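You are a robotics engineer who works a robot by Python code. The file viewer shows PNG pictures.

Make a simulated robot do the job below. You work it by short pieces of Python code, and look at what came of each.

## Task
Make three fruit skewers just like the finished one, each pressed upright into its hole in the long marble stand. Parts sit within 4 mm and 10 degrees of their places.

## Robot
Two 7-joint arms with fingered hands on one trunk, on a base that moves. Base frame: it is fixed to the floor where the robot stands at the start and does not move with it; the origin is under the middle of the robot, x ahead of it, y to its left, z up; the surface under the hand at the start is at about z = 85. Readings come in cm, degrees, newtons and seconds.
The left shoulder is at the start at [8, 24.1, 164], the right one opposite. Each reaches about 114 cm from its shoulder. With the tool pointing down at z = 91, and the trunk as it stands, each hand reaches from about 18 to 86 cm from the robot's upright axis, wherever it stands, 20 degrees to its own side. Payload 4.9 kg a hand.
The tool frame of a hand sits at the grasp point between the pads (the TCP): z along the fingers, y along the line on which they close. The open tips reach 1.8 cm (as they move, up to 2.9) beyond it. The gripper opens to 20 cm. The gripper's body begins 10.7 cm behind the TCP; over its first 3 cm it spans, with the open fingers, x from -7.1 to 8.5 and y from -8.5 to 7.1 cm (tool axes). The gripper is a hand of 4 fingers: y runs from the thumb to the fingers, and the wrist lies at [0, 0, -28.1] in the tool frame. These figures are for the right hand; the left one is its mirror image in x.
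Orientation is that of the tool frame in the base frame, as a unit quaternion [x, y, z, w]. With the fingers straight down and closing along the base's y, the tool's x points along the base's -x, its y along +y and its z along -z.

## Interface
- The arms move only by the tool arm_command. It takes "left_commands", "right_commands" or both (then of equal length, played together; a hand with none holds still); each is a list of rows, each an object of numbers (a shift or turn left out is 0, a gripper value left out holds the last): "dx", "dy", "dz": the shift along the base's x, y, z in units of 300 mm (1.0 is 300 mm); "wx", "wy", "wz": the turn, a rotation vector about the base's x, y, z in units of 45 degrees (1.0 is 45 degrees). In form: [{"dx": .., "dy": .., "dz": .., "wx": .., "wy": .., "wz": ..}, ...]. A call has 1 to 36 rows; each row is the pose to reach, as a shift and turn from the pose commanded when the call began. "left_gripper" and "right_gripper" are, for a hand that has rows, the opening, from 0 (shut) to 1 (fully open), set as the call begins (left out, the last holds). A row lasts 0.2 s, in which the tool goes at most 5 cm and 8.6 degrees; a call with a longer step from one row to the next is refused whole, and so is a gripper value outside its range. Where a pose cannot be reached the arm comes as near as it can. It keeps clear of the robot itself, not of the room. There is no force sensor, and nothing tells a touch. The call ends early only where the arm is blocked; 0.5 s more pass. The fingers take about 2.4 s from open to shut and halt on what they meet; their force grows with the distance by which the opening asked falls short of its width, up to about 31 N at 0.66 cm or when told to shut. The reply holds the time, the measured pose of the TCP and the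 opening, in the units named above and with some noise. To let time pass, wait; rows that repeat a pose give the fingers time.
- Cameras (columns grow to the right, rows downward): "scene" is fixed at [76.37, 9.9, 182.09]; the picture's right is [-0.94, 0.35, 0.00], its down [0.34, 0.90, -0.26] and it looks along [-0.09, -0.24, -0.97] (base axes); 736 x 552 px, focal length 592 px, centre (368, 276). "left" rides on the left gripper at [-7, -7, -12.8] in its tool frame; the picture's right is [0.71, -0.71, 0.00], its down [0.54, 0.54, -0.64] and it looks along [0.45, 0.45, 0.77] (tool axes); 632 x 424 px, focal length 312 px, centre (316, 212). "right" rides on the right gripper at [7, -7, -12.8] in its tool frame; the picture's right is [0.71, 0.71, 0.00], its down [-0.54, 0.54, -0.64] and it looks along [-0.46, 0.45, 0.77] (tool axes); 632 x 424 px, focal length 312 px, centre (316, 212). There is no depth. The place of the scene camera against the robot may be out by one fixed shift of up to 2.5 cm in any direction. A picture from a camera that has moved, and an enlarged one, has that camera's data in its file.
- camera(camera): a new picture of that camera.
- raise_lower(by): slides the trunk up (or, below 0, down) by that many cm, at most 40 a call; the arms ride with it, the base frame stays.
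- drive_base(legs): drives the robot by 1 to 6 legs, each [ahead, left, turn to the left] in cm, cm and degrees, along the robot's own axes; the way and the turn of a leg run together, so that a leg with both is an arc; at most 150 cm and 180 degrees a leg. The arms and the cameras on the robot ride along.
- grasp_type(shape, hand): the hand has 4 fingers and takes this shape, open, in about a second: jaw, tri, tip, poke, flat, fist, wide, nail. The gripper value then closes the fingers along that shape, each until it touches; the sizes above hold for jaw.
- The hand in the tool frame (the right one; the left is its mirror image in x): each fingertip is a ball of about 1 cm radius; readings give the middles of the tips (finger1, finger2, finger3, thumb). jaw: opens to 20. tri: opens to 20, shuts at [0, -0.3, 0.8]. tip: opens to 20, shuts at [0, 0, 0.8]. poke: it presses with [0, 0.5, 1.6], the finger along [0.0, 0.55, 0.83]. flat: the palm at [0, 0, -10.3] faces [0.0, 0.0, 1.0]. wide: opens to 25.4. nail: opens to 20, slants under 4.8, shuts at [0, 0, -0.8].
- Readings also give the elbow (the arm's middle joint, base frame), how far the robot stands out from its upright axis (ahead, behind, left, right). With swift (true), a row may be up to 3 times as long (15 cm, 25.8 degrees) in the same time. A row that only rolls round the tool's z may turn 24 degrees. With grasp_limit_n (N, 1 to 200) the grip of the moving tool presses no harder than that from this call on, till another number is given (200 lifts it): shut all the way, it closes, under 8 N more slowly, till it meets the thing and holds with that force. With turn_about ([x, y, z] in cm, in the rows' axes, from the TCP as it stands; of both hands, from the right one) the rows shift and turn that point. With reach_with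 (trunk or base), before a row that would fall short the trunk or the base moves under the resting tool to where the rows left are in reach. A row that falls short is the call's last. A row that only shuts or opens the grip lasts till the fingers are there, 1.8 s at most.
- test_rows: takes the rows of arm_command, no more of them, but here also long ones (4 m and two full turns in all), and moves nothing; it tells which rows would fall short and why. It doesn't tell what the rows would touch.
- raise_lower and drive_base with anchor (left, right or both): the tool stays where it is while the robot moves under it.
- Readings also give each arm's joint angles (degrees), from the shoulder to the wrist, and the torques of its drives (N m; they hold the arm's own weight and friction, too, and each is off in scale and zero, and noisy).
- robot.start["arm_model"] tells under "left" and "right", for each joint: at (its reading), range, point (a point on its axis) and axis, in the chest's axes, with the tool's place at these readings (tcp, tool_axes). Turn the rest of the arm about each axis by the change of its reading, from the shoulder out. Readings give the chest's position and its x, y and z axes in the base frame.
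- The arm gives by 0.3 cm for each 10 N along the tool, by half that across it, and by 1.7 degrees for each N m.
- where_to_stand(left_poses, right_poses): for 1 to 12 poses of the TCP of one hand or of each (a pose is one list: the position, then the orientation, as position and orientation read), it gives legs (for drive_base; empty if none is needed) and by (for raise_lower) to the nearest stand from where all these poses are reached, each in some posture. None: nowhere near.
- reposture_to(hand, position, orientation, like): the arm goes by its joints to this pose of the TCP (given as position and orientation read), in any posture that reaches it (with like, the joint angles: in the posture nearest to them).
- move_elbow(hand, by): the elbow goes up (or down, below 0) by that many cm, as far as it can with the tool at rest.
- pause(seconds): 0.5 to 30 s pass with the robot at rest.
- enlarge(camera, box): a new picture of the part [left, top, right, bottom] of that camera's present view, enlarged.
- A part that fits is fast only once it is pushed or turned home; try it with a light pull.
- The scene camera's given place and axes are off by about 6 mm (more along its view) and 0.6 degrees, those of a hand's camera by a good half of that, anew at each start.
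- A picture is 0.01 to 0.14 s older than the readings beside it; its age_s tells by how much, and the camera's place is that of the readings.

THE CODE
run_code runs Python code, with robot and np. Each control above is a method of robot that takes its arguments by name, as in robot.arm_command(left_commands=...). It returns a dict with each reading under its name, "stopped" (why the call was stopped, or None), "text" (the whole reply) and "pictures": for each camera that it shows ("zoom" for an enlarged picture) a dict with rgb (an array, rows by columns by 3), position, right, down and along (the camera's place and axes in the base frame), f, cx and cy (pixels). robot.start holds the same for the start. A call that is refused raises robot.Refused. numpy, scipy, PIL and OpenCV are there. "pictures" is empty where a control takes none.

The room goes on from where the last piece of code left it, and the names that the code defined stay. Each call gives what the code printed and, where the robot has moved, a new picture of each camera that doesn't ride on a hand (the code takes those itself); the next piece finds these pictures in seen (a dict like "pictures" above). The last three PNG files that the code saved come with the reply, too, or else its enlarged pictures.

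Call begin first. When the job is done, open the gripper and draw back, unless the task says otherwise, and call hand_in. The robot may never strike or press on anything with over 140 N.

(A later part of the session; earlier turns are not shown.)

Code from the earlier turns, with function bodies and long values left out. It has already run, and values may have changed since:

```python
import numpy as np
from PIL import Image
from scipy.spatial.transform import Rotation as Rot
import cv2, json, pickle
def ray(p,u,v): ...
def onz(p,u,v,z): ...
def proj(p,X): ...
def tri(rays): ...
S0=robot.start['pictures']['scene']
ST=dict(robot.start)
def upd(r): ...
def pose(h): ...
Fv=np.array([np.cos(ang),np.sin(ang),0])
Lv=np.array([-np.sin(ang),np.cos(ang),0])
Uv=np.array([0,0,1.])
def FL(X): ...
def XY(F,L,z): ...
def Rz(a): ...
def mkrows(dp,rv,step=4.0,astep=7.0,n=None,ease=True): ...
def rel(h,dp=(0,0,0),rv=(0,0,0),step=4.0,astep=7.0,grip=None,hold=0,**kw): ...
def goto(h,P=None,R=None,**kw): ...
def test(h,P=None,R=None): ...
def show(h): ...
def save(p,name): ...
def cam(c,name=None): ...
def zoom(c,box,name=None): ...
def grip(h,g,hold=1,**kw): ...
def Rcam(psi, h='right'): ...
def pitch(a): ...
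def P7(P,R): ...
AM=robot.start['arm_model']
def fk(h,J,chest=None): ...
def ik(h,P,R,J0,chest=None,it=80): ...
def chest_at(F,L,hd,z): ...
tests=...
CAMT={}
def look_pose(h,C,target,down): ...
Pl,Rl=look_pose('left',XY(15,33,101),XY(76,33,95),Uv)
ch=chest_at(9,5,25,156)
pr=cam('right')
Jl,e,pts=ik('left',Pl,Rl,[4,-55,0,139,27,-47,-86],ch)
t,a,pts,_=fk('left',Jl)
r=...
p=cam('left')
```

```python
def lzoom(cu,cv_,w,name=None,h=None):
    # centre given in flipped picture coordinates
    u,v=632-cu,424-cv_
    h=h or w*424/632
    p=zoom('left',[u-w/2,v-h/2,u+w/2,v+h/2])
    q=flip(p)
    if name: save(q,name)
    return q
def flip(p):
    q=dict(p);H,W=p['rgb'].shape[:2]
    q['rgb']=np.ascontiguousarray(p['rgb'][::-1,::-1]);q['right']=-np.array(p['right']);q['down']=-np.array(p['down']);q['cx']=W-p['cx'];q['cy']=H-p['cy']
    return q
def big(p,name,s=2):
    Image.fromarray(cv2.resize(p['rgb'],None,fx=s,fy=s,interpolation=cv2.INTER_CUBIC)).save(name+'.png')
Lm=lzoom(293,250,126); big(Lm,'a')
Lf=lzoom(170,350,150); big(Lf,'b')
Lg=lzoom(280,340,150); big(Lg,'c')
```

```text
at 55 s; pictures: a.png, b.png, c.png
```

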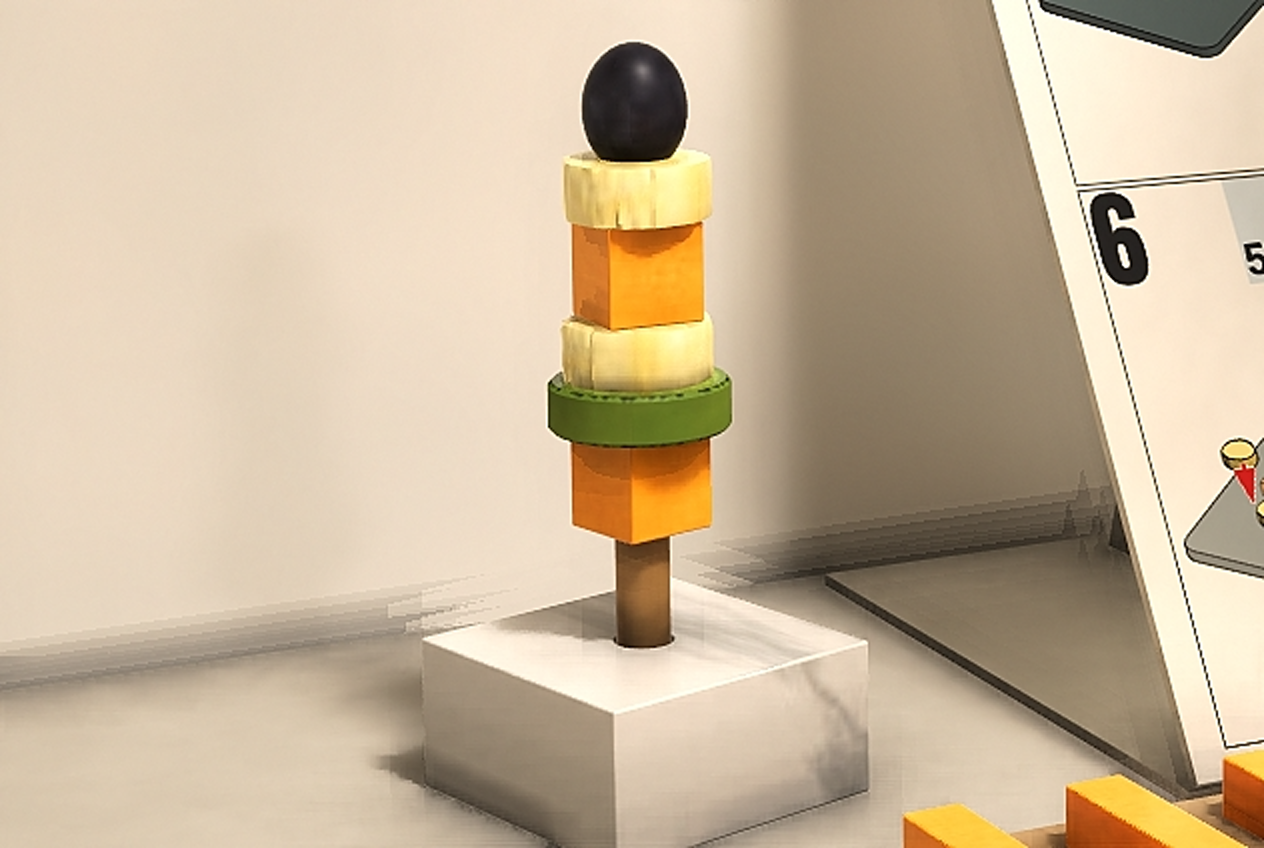

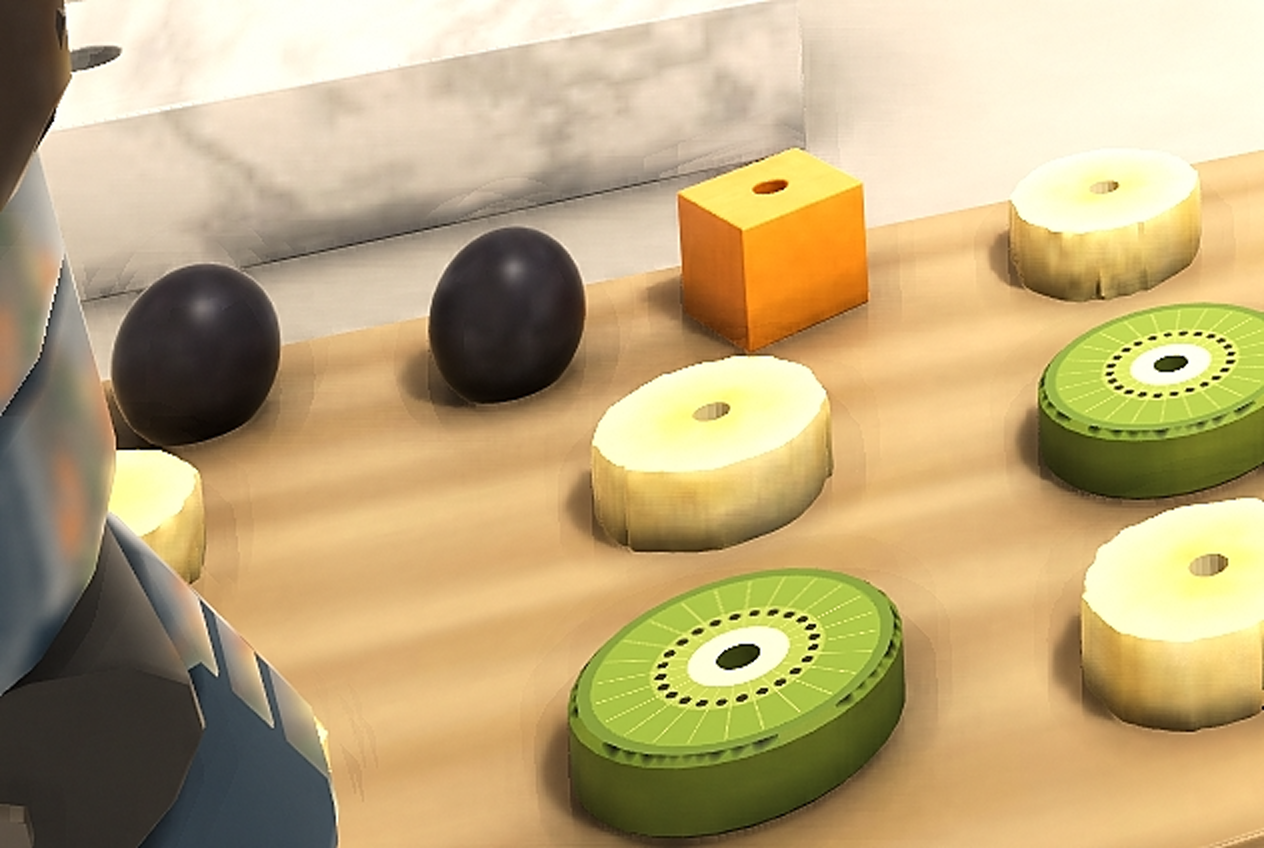

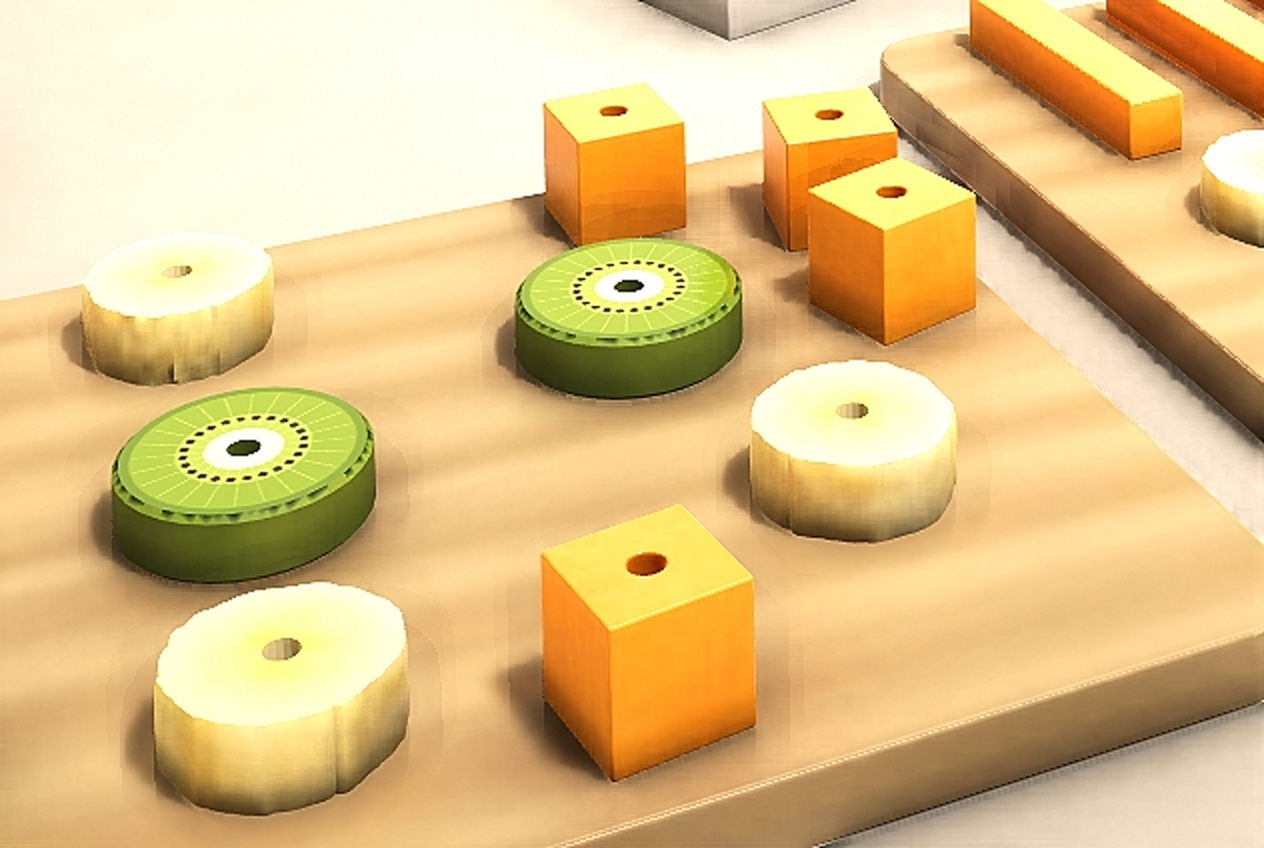

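```python
L0=dict(position=np.array([52.86,11.84,129.71]),right=np.array([-0.7072,-0.707,0.0015]),down=np.array([-0.5401,0.5417,0.6441]),along=np.array([-0.4562,0.4547,-0.7649]),f=311.7,cx=316,cy=212)
for a,b in [((667,529),(225,198)),((580,517),(155,103))]:
    X,e=tri([ray(S0,*a),ray(L0,*b)]);print('handle',FL(X),e)
Sm=zoom('scene',[240,100,360,210])
X,e=tri([ray(Sm,356,330),ray(Lm,644/2,642/2)]);print('model hole',FL(X),e)
def height_at(p,u,v,XY0):
    o,d=ray(p,u,v); t=((XY0[:2]-o[:2])@d[:2])/(d[:2]@d[:2]); return o+t*d
for n,(u,v) in dict(hole=(644,642),top=(635,41),grapebot=(637,157),ban2bot=(637,218),cube2bot=(637,318),kiwitop=(640,385),kiwibot=(640,427),cube1bot=(642,525)).items():
    print(n,height_at(Lm,u/2,v/2,X)[2].round(2))
print('cm per px',np.linalg.norm(X-Lm['position'])/Lm['f']/2)
```

```text
handle [ 25.96  50.12 102.2 ] [0.14052291103116205, 0.1405229110311489]
handle [ 37.59  49.53 103.95] [0.011199151939574633, 0.011199151939570516]
model hole [80.46 -1.35 88.69] [0.005220070399857972, 0.005220070399834174]
hole 88.69
top 102.04
grapebot 99.5
ban2bot 98.17
cube2bot 95.96
kiwitop 94.47
kiwibot 93.53
cube1bot 91.34
cm per px 0.022527866482455382
at 55 s; pictures: 061_zoom.png
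```

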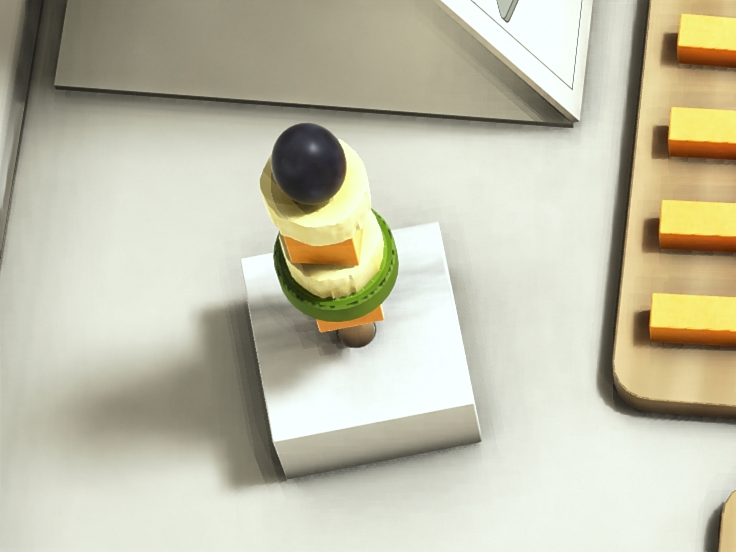

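```python
r=upd(robot.drive_base(legs=[[0,0,22]]))
show('left');show('right');print(ST['robot x, y, heading'])
# move by (9,4) in the counter frame
d=Rz(-ST['robot x, y, heading'][2]).apply(XY(9,4,0))
r=upd(robot.drive_base(legs=[[float(d[0]),float(d[1]),0]]))
show('left');show('right');print(ST['robot x, y, heading'])
r=upd(robot.raise_lower(by=-7))
show('left');show('right')
p=flip(cam('left'));save(p,'left')
```

```text
left pos [ 32.77  14.33 106.7 ] FL [ 23.27  27.16 106.7 ] x [0.78 0.38 0.49] y [ 0.11 -0.87  0.49] z [ 0.61 -0.33 -0.72] w 19.93 elbowFL [-34.32  13.69 135.1 ] J [-2.5, -55.5, 0.9, 139.7, 23.3, -44.9, -78.8]
right pos [ 50.83 -27.89 128.03] FL [ 57.9   -2.99 128.03] x [-1.    0.06  0.  ] y [0.06 1.   0.  ] z [-0.  0. -1.] w 19.98 elbowFL [ 49.2  -41.09 141.8 ] J [62.8, 60.2, -84.5, 128.9, 68.8, -112.0, -29.5]
[0.12, 0.01, -3.2]
left pos [ 43.08  13.95 106.66] FL [ 32.71  31.31 106.66] x [0.78 0.38 0.49] y [ 0.11 -0.87  0.49] z [ 0.61 -0.33 -0.72] w 19.93 elbowFL [-25.19  17.35 135.26] J [-2.4, -55.5, 0.8, 139.8, 23.2, -45.0, -78.7]
right pos [ 61.06 -28.27 127.95] FL [ 67.28   1.12 127.95] x [-1.    0.06  0.  ] y [0.06 1.   0.  ] z [-0.  0. -1.] w 19.98 elbowFL [ 58.22 -37.13 142.16] J [62.9, 60.1, -84.5, 129.0, 68.8, -112.0, -29.6]
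[10.38, -0.32, -3.0]
left pos [42.93 14.   99.71] FL [32.56 31.29 99.71] x [0.78 0.38 0.49] y [ 0.11 -0.87  0.49] z [ 0.61 -0.33 -0.72] w 19.93 elbowFL [-24.99  17.23 128.4 ] J [-2.4, -55.4, 0.8, 139.6, 23.2, -44.9, -78.8]
right pos [ 60.82 -28.25 120.95] FL [ 67.05   1.04 120.95] x [-1.    0.06  0.  ] y [0.06 1.   0.  ] z [ 0.  0. -1.] w 19.98 elbowFL [ 58.18 -37.16 135.2 ] J [63.0, 60.1, -84.6, 128.8, 68.7, -111.8, -29.7]
at 60 s; pictures: scene, left.png
```

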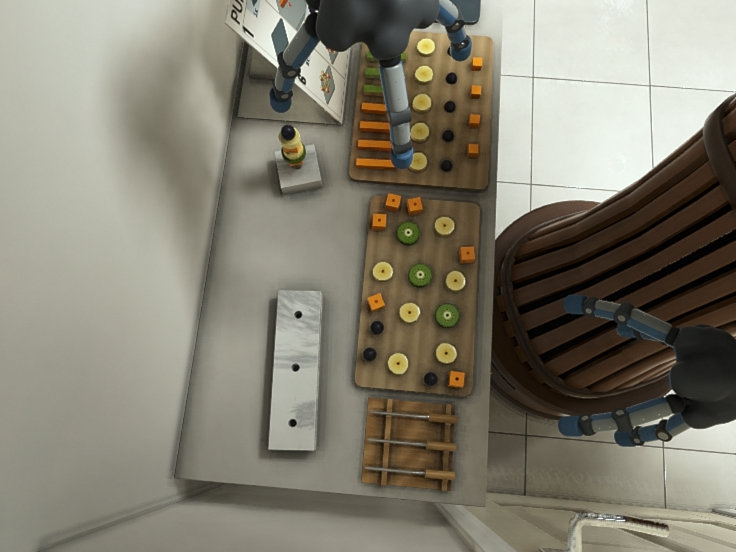

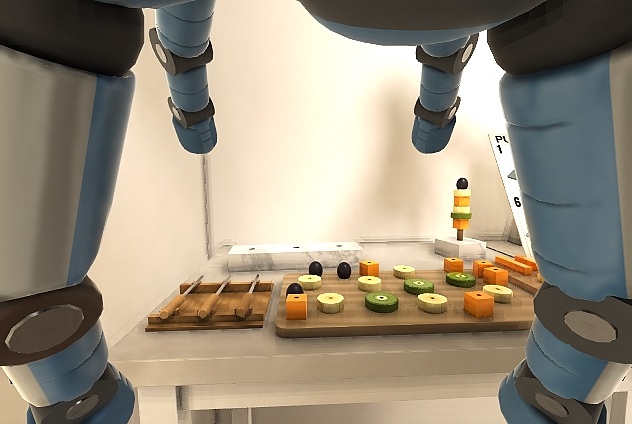

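```python
r=goto('right',XY(60,15,112),Rcam(-90)); show('right')
A=[];B=[];Cc=[]
for i in range(8):
    p=cam('right'); M=p['tR'].as_matrix()
    A.append(np.r_[p['tp'],ST['right_orientation']]);B.append(np.r_[p['position'],p['along']]);Cc.append(M.T@(p['position']-p['tp']))
np.set_printoptions(precision=3)
print(np.array(A));print(np.array(B));print(np.array(Cc))
np.set_printoptions(precision=2)
big(p,'a')
```

```text
right pos [ 60.81 -12.82 112.23] FL [ 60.33  14.92 112.23] x [-0.94 -0.33  0.  ] y [-0.33  0.94  0.  ] z [-0. -0. -1.] w 19.98 elbowFL [ 65.08 -25.94 137.78] J [44.3, 65.8, -99.2, 123.0, 64.9, -96.0, -33.2]
[[ 60.81  -12.82  112.23   -0.169   0.986   0.     -0.002]
 [ 60.81  -12.82  112.23   -0.169   0.986   0.     -0.002]
 [ 60.81  -12.82  112.23   -0.169   0.986   0.     -0.002]
 [ 60.81  -12.82  112.23   -0.169   0.986   0.     -0.002]
 [ 60.81  -12.82  112.23   -0.169   0.986   0.     -0.002]
 [ 60.81  -12.82  112.23   -0.169   0.986   0.     -0.002]
 [ 60.81  -12.82  112.23   -0.169   0.986   0.     -0.002]
 [ 60.81  -12.82  112.23   -0.169   0.986   0.     -0.002]]
[[ 56.57  -21.65  124.99    0.276   0.579  -0.767]
 [ 56.57  -21.65  124.99    0.276   0.579  -0.767]
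 [ 56.57  -21.65  124.99    0.276   0.579  -0.767]
 [ 56.57  -21.65  124.99    0.276   0.579  -0.767]
 [ 56.57  -21.65  124.99    0.276   0.579  -0.767]
 [ 56.57  -21.65  124.99    0.276   0.579  -0.767]
 [ 56.57  -21.65  124.99    0.276   0.579  -0.767]
 [ 56.57  -21.65  124.99    0.276   0.579  -0.767]]
[[  6.989  -6.905 -12.737]
 [  6.989  -6.905 -12.737]
 [  6.989  -6.905 -12.737]
 [  6.989  -6.905 -12.737]
 [  6.989  -6.905 -12.737]
 [  6.989  -6.905 -12.737]
 [  6.989  -6.905 -12.737]
 [  6.989  -6.905 -12.737]]
at 62 s; pictures: scene, a.png
```

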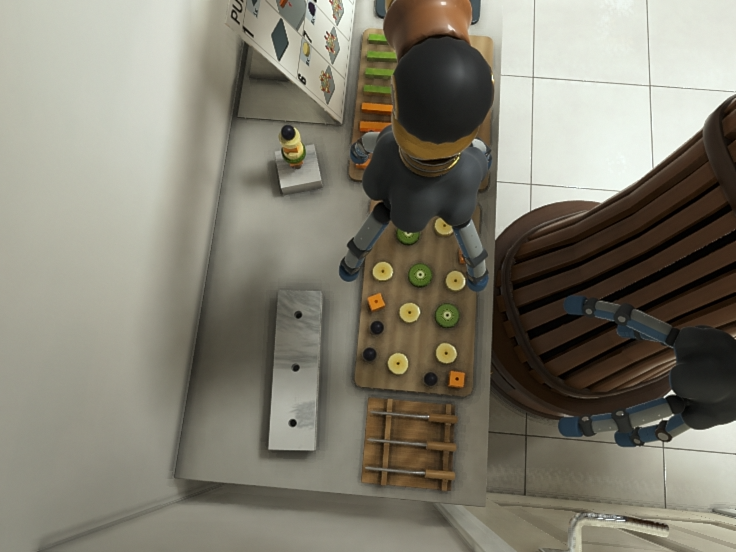

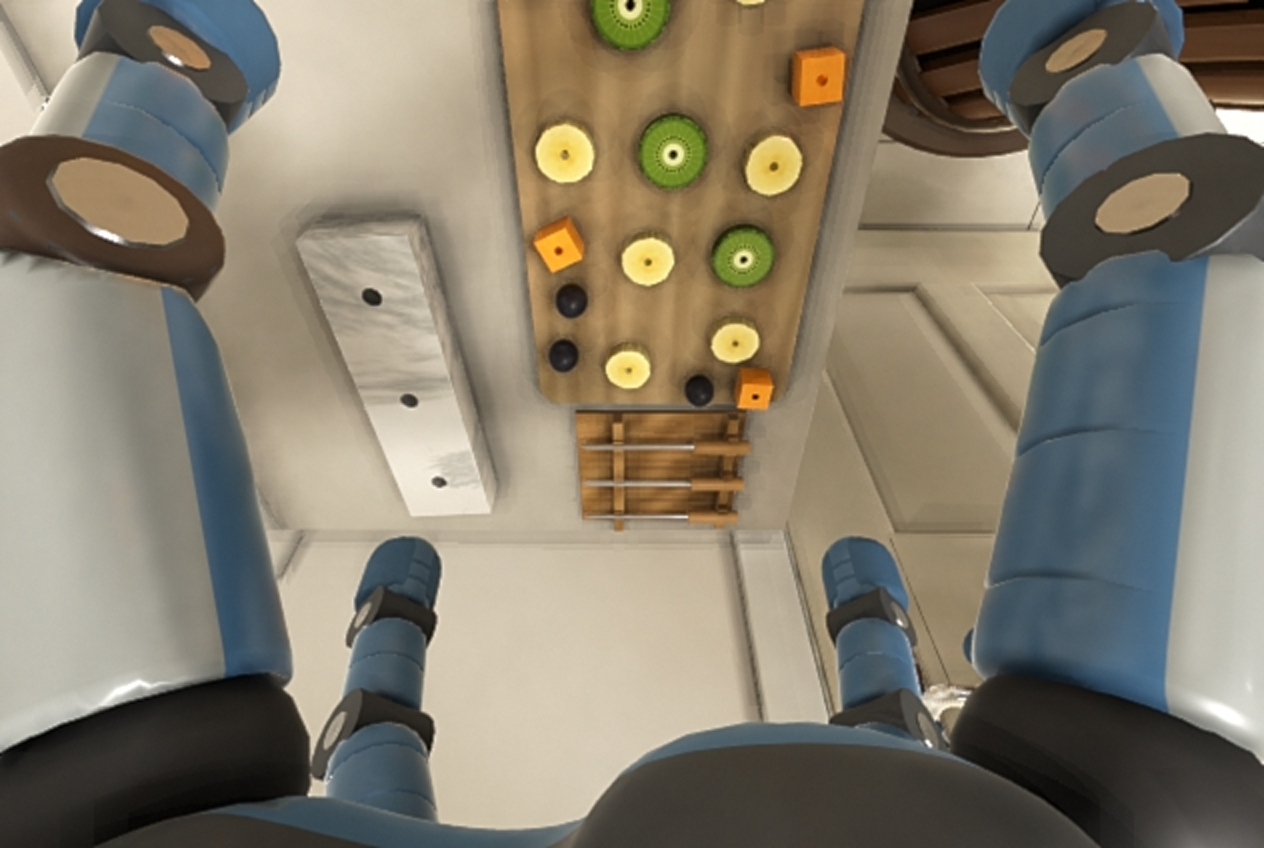

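```python
A=[];B=[];Cc=[];ims=[]
for i in range(8):
    upd(robot.pause(seconds=0.5))
    p=cam('right'); M=p['tR'].as_matrix()
    A.append(np.r_[p['tp'],ST['right_orientation']]);B.append(np.r_[p['position'],p['along'],p['right']]);Cc.append(np.r_[M.T@(p['position']-p['tp']),fk('right',ST['right_joint angles'])[0],ST['chest position']]);ims.append(p['rgb'])
np.set_printoptions(precision=4)
print(np.array(A));print(np.array(B));print(np.array(Cc))
np.set_printoptions(precision=2)
g0=cv2.cvtColor(ims[0],cv2.COLOR_RGB2GRAY).astype(np.float32)[20:260,150:450]
for im in ims[1:]:
    print(cv2.phaseCorrelate(g0,cv2.cvtColor(im,cv2.COLOR_RGB2GRAY).astype(np.float32)[20:260,150:450]))
```

```text
[[ 60.82  -12.82  112.24   -0.169   0.986  -0.001  -0.001]
 [ 60.81  -12.83  112.24   -0.169   0.986  -0.001  -0.001]
 [ 60.81  -12.83  112.24   -0.169   0.986   0.     -0.002]
 [ 60.81  -12.83  112.23   -0.169   0.986   0.     -0.002]
 [ 60.81  -12.83  112.23   -0.169   0.986  -0.001  -0.001]
 [ 60.81  -12.83  112.23   -0.169   0.986   0.     -0.002]
 [ 60.81  -12.83  112.23   -0.169   0.986   0.     -0.002]
 [ 60.81  -12.83  112.23   -0.169   0.986   0.     -0.002]]
[[ 56.57   -21.65   124.99     0.2757   0.5787  -0.7675  -0.9018   0.4321   0.0019]
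 [ 56.57   -21.65   124.99     0.2757   0.5787  -0.7675  -0.9018   0.4321   0.0018]
 [ 56.57   -21.65   124.99     0.2757   0.5787  -0.7675  -0.9018   0.4321   0.0019]
 [ 56.57   -21.65   124.99     0.2757   0.5787  -0.7675  -0.9018   0.4321   0.0019]
 [ 56.57   -21.65   124.99     0.2757   0.5787  -0.7675  -0.9018   0.4321   0.0019]
 [ 56.57   -21.65   124.99     0.2757   0.5787  -0.7675  -0.9018   0.4321   0.0019]
 [ 56.57   -21.65   124.99     0.2757   0.5787  -0.7675  -0.9018   0.4321   0.0019]
 [ 56.57   -21.65   124.99     0.2757   0.5787  -0.7675  -0.9018   0.4321   0.0019]]
[[  6.9773  -6.9315 -12.7226  60.4169 -12.6612 112.2241  10.35    -0.39   156.7   ]
 [  6.9646  -6.9254 -12.7227  60.4169 -12.6612 112.2241  10.35    -0.39   156.7   ]
 [  6.9854  -6.896  -12.7272  60.4169 -12.6612 112.2241  10.35    -0.39   156.7   ]
 [  6.9854  -6.896  -12.7372  60.4169 -12.6612 112.2241  10.35    -0.39   156.7   ]
 [  6.9646  -6.9254 -12.7327  60.4169 -12.6612 112.2241  10.35    -0.39   156.7   ]
 [  6.9854  -6.896  -12.7372  60.4169 -12.6612 112.2241  10.35    -0.39   156.7   ]
 [  6.9854  -6.896  -12.7372  60.4169 -12.6612 112.2241  10.35    -0.39   156.7   ]
 [  6.9854  -6.896  -12.7372  60.4169 -12.6612 112.2241  10.35    -0.39   156.7   ]]
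((-0.015828717693608496, 0.03508197084335052), 1.0049214347203572)
((-0.025710603345743266, 0.03151199123779236), 1.0005573643048604)
((-0.03389353607471435, 0.02721110485965994), 1.0031108894348144)
((-0.014091025345265962, 0.030349452677199906), 1.0009039060804579)
((-0.03163962046744473, 0.047224115427141555), 1.000598213619656)
((-0.01663566587868104, 0.041673618914828126), 0.9999222144020928)
((-0.028891562565149798, 0.037430477189204225), 1.003560595088535)
at 66 s; pictures: scene
```

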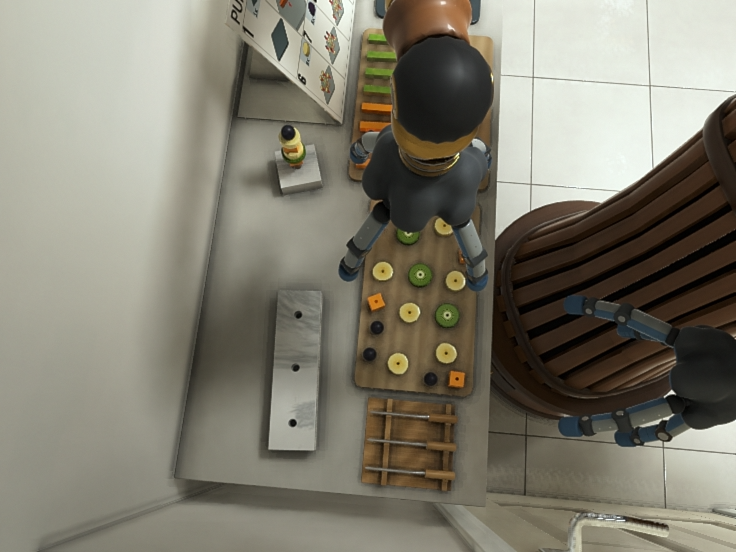

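```python
import time
V=[p]
def turn_to(h,P,psi,**kw):
    # go to P with camera angle psi, turning the short way from the tracked psi
    global PSI
    p0,q0=pose(h)
    n=int(np.ceil(abs(psi-PSI)/120)) or 1
    for i in range(1,n+1):
        r=goto(h,p0+(np.asarray(P)-p0)*i/n,Rcam(PSI+(psi-PSI)*i/n),**kw)
    PSI=psi
    return r
PSI=-90
t0=time.time()
for F,L,z,psi in [(60,12,101,-90),(64,24,100,-90),(72,28,100,-90),(68,26,103,-135),(64,24,103,-180),(64,22,104,-225),(64,24,104,-270),(62,24,108,-150),(62,24,103,-45),(64,26,103,0)]:
    turn_to('right',XY(F,L,z),psi); upd(robot.pause(seconds=0.5))
    p=cam('right');V.append(p);print(FL(p['tp']),ST['right_joint angles'],FL(ST['right_elbow']))
print(time.time()-t0)
def sheet(ims,name,cols=3,s=1.0):
    ims=[i['rgb'] if isinstance(i,dict) else i for i in ims]
    ims=[cv2.resize(i,(int(632*s),int(424*s)),interpolation=cv2.INTER_AREA if s<1 else cv2.INTER_CUBIC) for i in ims]
    while len(ims)%cols: ims.append(np.zeros_like(ims[0]))
    Image.fromarray(np.vstack([np.hstack(ims[i:i+cols]) for i in range(0,len(ims),cols)])).save(name+'.png')
sheet(V[1:],'a',3,0.8)
```

```text
[ 59.95  11.75 100.74] [50.5, 60.8, -111.8, 118.3, 54.0, -86.7, -37.5] [ 61.73 -29.37 133.65]
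[ 63.79  24.34 100.08] [31.9, 58.8, -100.7, 100.5, 57.3, -86.5, -39.5] [ 63.9  -17.12 132.89]
[72.05 27.87 99.87] [25.2, 61.2, -95.1, 85.1, 61.4, -82.9, -49.7] [ 65.11 -12.66 135.  ]
[ 68.07  26.02 103.16] [29.0, 56.0, -90.6, 95.4, 55.9, -92.8, -1.4] [ 63.05 -15.17 132.  ]
[ 63.99  23.96 102.77] [33.1, 45.5, -86.4, 102.6, 46.7, -101.3, 41.0] [ 57.88 -16.59 125.88]
[ 63.94  22.09 104.17] [36.2, 45.7, -87.5, 106.2, 46.5, -102.9, 86.3] [ 58.23 -18.71 125.75]
[ 64.01  24.06 103.97] [32.5, 42.8, -82.6, 103.4, 44.3, -104.7, 129.2] [ 56.84 -16.18 124.52]
[ 62.21  23.92 107.95] [31.7, 65.3, -98.5, 108.7, 64.0, -90.3, 26.7] [ 66.37 -17.19 137.55]
[ 61.88  24.13 103.16] [27.2, 75.5, -111.8, 105.0, 69.9, -73.7, -73.9] [ 68.86 -14.67 144.34]
[ 64.04  26.02 102.88] [23.5, 80.2, -114.6, 100.7, 74.9, -68.0, -120.2] [ 69.73 -12.08 147.19]
22.845430374145508
at 91 s; pictures: scene, a.png
```

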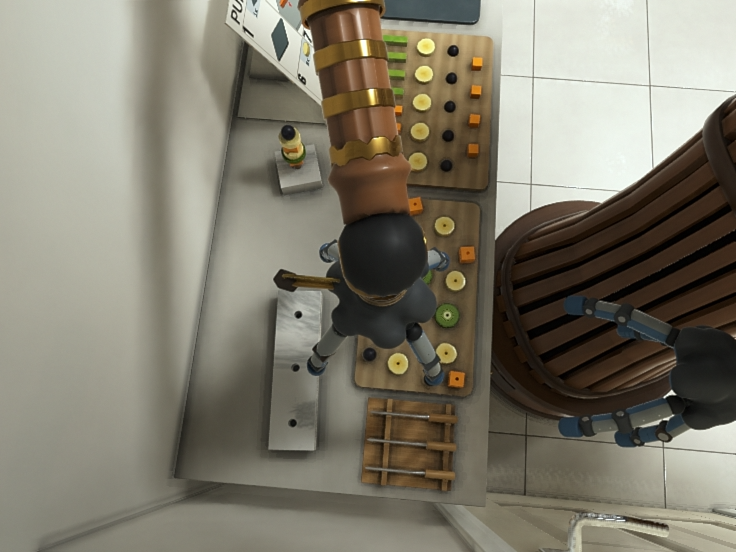

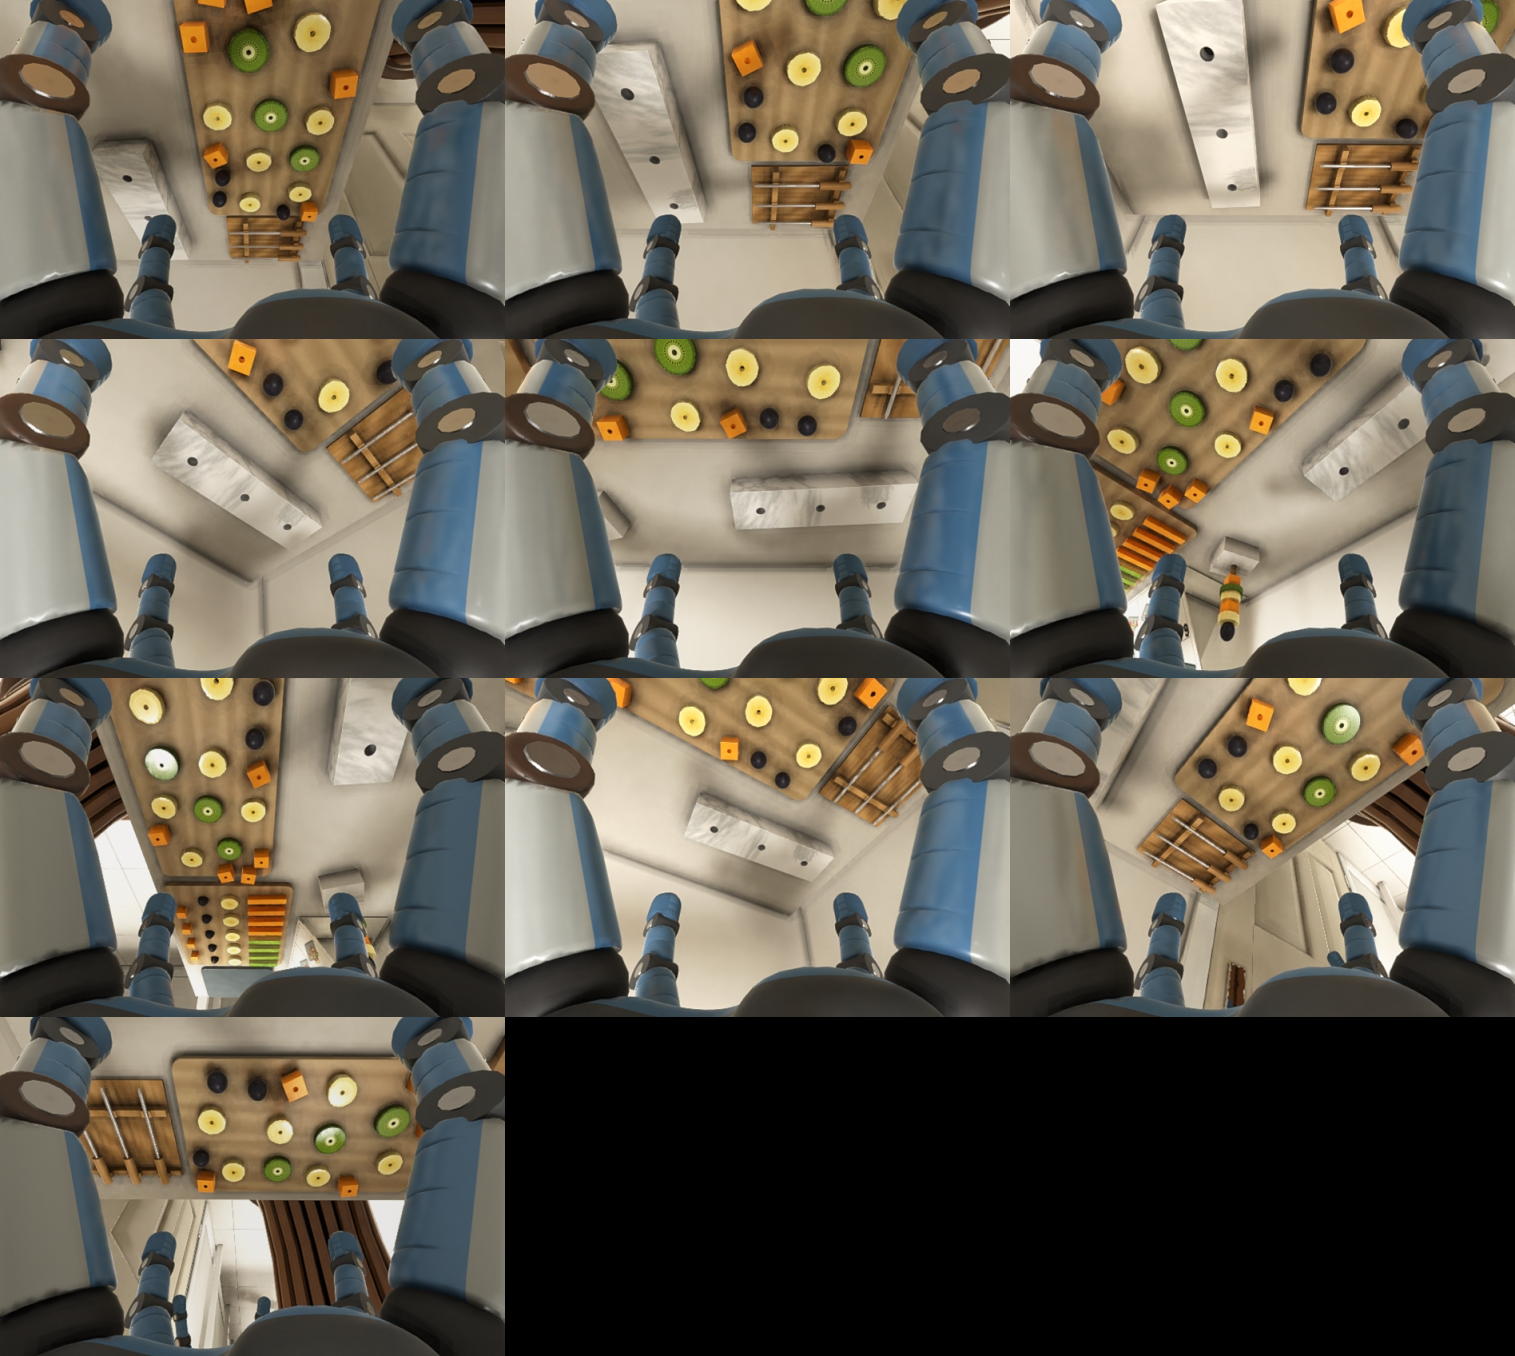

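```python
Z1=dict(S0);Z1.update(f=1520.1,cx=228.1,cy=233.6)
px=dict(cA=(293,40),cB=(349,49),cC=(257,90),cD=(484,175),cE=(249,299),cF=(457,498),k1=(331,122),k2=(362,230),k3=(432,334),b1=(425,104),b2=(266,221),b3=(453,245),b4=(335,327),b5=(429,432),b6=(305,458),g1=(251,366),g2=(232,435),g3=(389,498),h1=(49,333),h2=(41,468))
zz=dict(c=88.7,k=87.5,b=87.9,g=87.8,h=88.6)
PT={n:onz(Z1,*uv,zz[n[0]]) for n,uv in px.items()}
PT['h3']=onz(S0,292.5,423,88.6)
def ortho(p,C,half,res=0.02,ax=None):
    ax=ax or (Fv,Lv)
    n=int(round(half/res)); g=(np.arange(-n,n+1))*res
    # picture: up=+F, left=+L
    X=C[None,None,:]-g[:,None,None]*ax[0][None,None,:]-g[None,:,None]*ax[1][None,None,:]
    uv=proj(p,X.reshape(-1,3)).reshape(len(g),len(g),2).astype(np.float32)-0.5
    return cv2.remap(p['rgb'],uv[...,0],uv[...,1],cv2.INTER_CUBIC),X
def find_hole(p,C,kind,search=0.7,rad=None):
    rad=rad or (0.68 if kind=='h' else 0.29); res=0.02 if kind!='h' else 0.03
    out=rad*1.65
    im,X=ortho(p,C,search+out+0.1,res)
    f=im.astype(np.float32)
    g=f[...,1] if kind in 'c' else f.mean(2)
    g=np.log(g+10)
    n=int(out/res); yy,xx=np.mgrid[-n:n+1,-n:n+1]*res; rr=np.hypot(xx,yy)
    a=(rr<rad).astype(np.float32);b=((rr>=rad*1.1)&(rr<out)).astype(np.float32)
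    K=b/b.sum()-a/a.sum()
    sc=cv2.filter2D(g,-1,K); m=int(search/res); c=im.shape[0]//2
    sub=sc[c-m:c+m+1,c-m:c+m+1]; i,j=np.unravel_index(sub.argmax(),sub.shape); i+=c-m;j+=c-m
    # refine with edge fit: radial gradient maxima
    th=np.linspace(0,2*np.pi,36,endpoint=False); rs=np.linspace(rad*0.55,rad*1.45,40)/res
    ci,cj=float(i),float(j)
    for it in range(2):
        prof=cv2.remap(cv2.GaussianBlur(g,(0,0),1.2),(cj+np.outer(np.cos(th),rs)).astype(np.float32),(ci+np.outer(np.sin(th),rs)).astype(np.float32),cv2.INTER_LINEAR)
        d=np.clip(np.gradient(np.exp(prof),axis=1),0,None)**3+1e-9
        re=(d*rs).sum(1)/d.sum(1)
        A=np.c_[np.ones(36),np.cos(th),np.sin(th)]; s=np.linalg.lstsq(A,re,rcond=None)[0]
        cj+=s[1];ci+=s[2]; rms=np.std(re-A@s)*res
    P=C-(ci-c)*res*Fv-(cj-c)*res*Lv
    im=im.copy();cv2.circle(im,(int(cj*16),int(ci*16)),int(s[0]*16),(255,0,0),1,cv2.LINE_AA,4)
    return P,float(sc[i,j]),rms,s[0]*res,im
def visible(p,C):
    u,v=proj(p,C)
    if (C-p['position'])@p['along']<0: return False
    return 135<u<500 and 12<v<265
OBS=[];rowsim=[]
for vi,p in enumerate(V):
    for n,C in PT.items():
        if n[0]=='g' or not visible(p,C): continue
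        P,s,rms,rad,im=find_hole(p,C,n[0])
        ok=s>0.12 and rms<0.035
        im=cv2.resize(im,(100,100));cv2.putText(im,f'{vi}{n}',(2,12),0,0.45,(0,0,255) if ok else (255,0,0),1)
        rowsim.append(im)
        if ok: OBS.append((vi,n,proj(p,P),rad))
while len(rowsim)%14: rowsim.append(np.zeros((100,100,3),np.uint8))
Image.fromarray(np.vstack([np.hstack(rowsim[i:i+14]) for i in range(0,len(rowsim),14)])).save('a.png')
print(len(OBS))
```

```text
108
at 91 s; pictures: a.png
```

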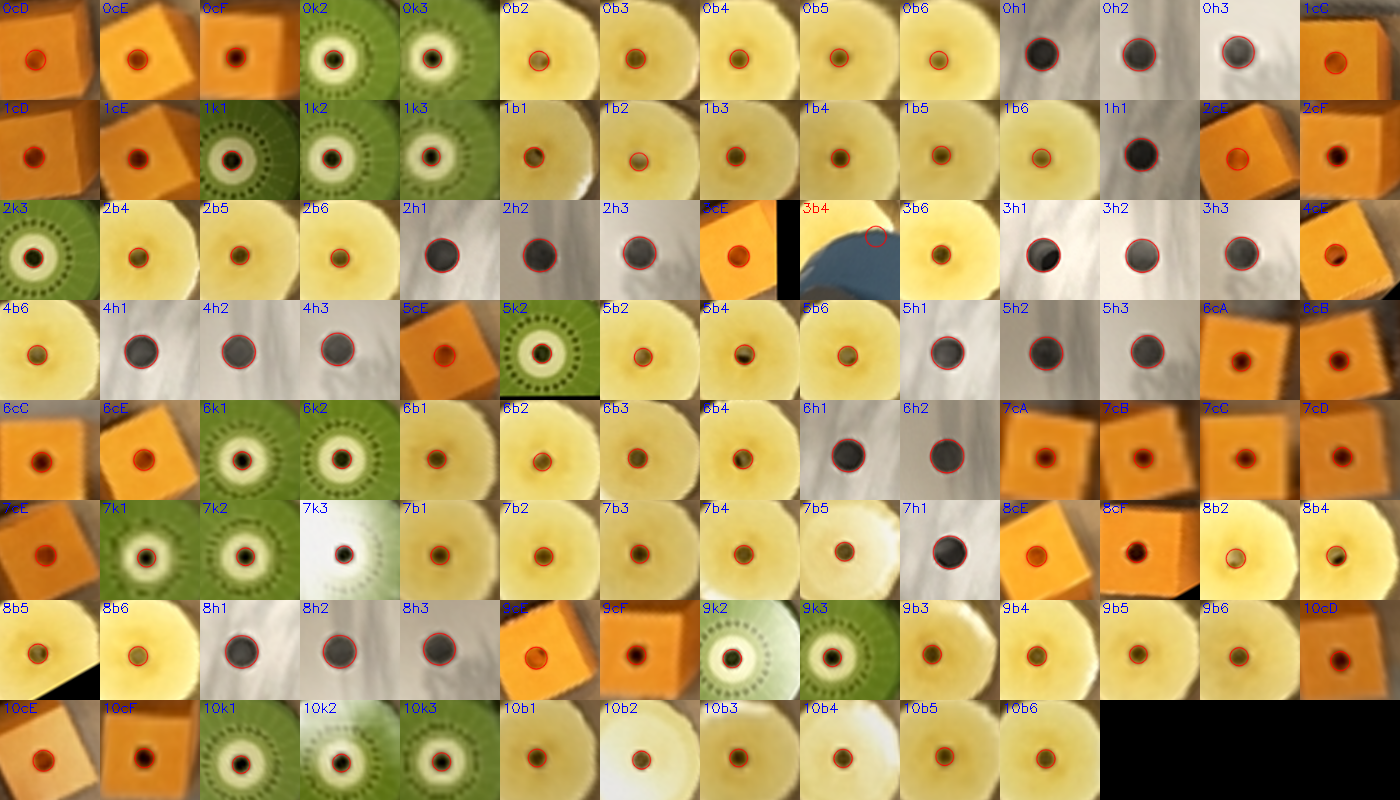

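```python
from scipy.optimize import least_squares
names=[n for n in PT if n[0]!='g']
NOM_P=np.array([7,-7,-12.8]); 
# mean given camera axes in the tool frame
Ms=[p['tR'].as_matrix().T@np.array([p['right'],p['down'],p['along']]).T for p in V]
NOM_R=Rot.from_matrix(Ms).mean().as_matrix()
offs=np.array([p['tR'].as_matrix().T@(p['position']-p['tp']) for p in V]); print('given offs',offs.mean(0),offs.std(0))
print(NOM_R.round(4), np.degrees([ (Rot.from_matrix(m)*Rot.from_matrix(NOM_R).inv()).as_rotvec() for m in Ms]).std(0))
def corr(p,x,mode='cam'):
    if mode=='cam':
        Rc=np.array([p['right'],p['down'],p['along']]).T; C=np.array(p['position'])
    else:
        M=p['tR'].as_matrix();Rc=M@NOM_R;C=p['tp']+M@NOM_P
    q=dict(p); q['position']=C+Rc@x[:3]; R2=Rc@cv2.Rodrigues(np.radians(np.array(x[3:6],float)))[0]
    q['right'],q['down'],q['along']=R2.T
    return q
def resid(x,mode):
    cams=[corr(p,x[:6],mode) for p in V]; P=x[6:].reshape(-1,3)
    return np.concatenate([proj(cams[vi],P[names.index(n)])-uv for vi,n,uv,_ in OBS]+[x[:3]*0.3])
x0=np.r_[np.zeros(6),np.concatenate([PT[n] for n in names])]
for mode in ['tcp','cam']:
    s=least_squares(resid,x0,args=(mode,),loss='soft_l1',f_scale=0.5)
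    print(mode,'rms px',np.sqrt(np.mean(s.fun**2)),s.x[:6])
XC=s.x[:6]
for n,P in zip(names,s.x[6:].reshape(-1,3)):
    print(n,FL(P),'r',np.mean([o[3] for o in OBS if o[1]==n]).round(3)); PT[n]=P
res=s.fun[:-3].reshape(-1,2)
for vi in range(len(V)): print(vi,res[[o[0]==vi for o in OBS]].mean(0))
```

```text
given offs [  7.03  -6.91 -12.82] [0.12 0.1  0.06]
[[ 0.71 -0.54 -0.46]
 [ 0.71  0.54  0.45]
 [-0.   -0.64  0.77]] [0.06 0.07 0.07]
tcp rms px 0.521380964168349 [ 0.08 -0.67  0.72  0.31 -0.15  0.34]
cam rms px 0.43337166815211353 [ 0.09 -5.54  6.49  0.04 -0.16 -0.06]
cA [63.31  3.7  80.  ] r 0.241
cB [59.58  4.15 80.1 ] r 0.239
cC [65.32  7.61 80.23] r 0.257
cD [50.44 12.12 80.2 ] r 0.251
cE [64.76 21.5  80.17] r 0.266
cF [51.2  32.72 80.18] r 0.246
k1 [60.37  9.03 79.12] r 0.232
k2 [57.89 16.13 79.08] r 0.236
k3 [53.13 22.53 79.11] r 0.232
b1 [54.39  7.38 79.33] r 0.238
b2 [64.07 16.1  79.29] r 0.236
b3 [52.07 16.74 79.27] r 0.237
b4 [59.21 22.64 79.29] r 0.242
b5 [53.01 28.73 79.29] r 0.235
b6 [60.48 31.   79.29] r 0.239
h1 [77.01 24.68 80.2 ] r 0.633
h2 [76.47 33.08 80.2 ] r 0.633
h3 [75.95 41.52 80.21] r 0.622
0 [-0.1  0.2]
1 [ 0.23 -0.19]
2 [-0.25  0.02]
3 [0.16 0.07]
4 [-0.03 -0.66]
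5 [1.03 0.66]
6 [0.27 0.21]
7 [-0.32 -0.14]
8 [-0.62 -0.32]
9 [ 0.4  -0.09]
10 [-0.24  0.08]
at 91 s; pictures: none, as the robot has not moved
```

```python
def tilt(axis,a): return Rot.from_rotvec(np.asarray(axis)*np.radians(a))
turn_to('right',XY(62,22,105),-90)
for F,L,z,R in [(60,16,102,tilt(Fv,-25)*Rcam(-90)),(62,22,102,tilt(Fv,-35)*Rcam(-90)),(64,12,101,tilt(Fv,22)*Rcam(-90)),(66,20,101,tilt(Lv,25)*Rcam(-90)),(62,20,101,tilt(Lv,-25)*Rcam(-90)),
                (66,28,101,tilt(Lv,-25)*Rcam(-135)),(72,32,101,tilt(Fv,-20)*Rcam(-90)),(76,32,101,Rcam(-90))]:
    r=goto('right',XY(F,L,z),R); upd(robot.pause(seconds=0.5))
    p=cam('right');V.append(p);print(FL(p['tp']),ST['right_joint angles'],FL(ST['right_elbow']))
sheet(V[11:],'a',3,0.7)
```

```text
[ 60.    16.16 101.93] [21.0, 72.8, -113.1, 99.2, 75.6, -95.0, -28.2] [ 68.13 -10.05 142.35]
[ 61.74  21.86 102.01] [7.1, 71.7, -110.0, 79.8, 81.1, -102.3, -33.9] [ 65.27   0.17 141.39]
[ 64.16  11.98 100.93] [61.7, 68.7, -119.7, 118.3, 57.1, -54.4, -46.5] [ 60.14 -37.98 138.84]
[ 66.15  20.04 101.09] [31.7, 70.1, -106.9, 83.9, 96.2, -77.7, -60.9] [ 67.76 -17.65 140.6 ]
[ 61.83  19.85 101.  ] [24.6, 75.8, -123.8, 117.3, 39.3, -83.9, -4.2] [ 68.96 -13.14 143.58]
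[ 65.87  28.04 101.05] [22.2, 64.3, -109.3, 103.9, 36.9, -89.2, 23.7] [ 65.56 -10.91 136.25]
[ 72.18  32.07 101.  ] [2.6, 70.7, -100.8, 60.4, 75.7, -91.2, -50.2] [ 64.22   3.24 141.36]
[ 76.05  32.05 100.89] [17.2, 68.7, -98.7, 73.3, 71.5, -76.1, -52.4] [ 66.74  -6.96 140.11]
at 113 s; pictures: scene, a.png
```

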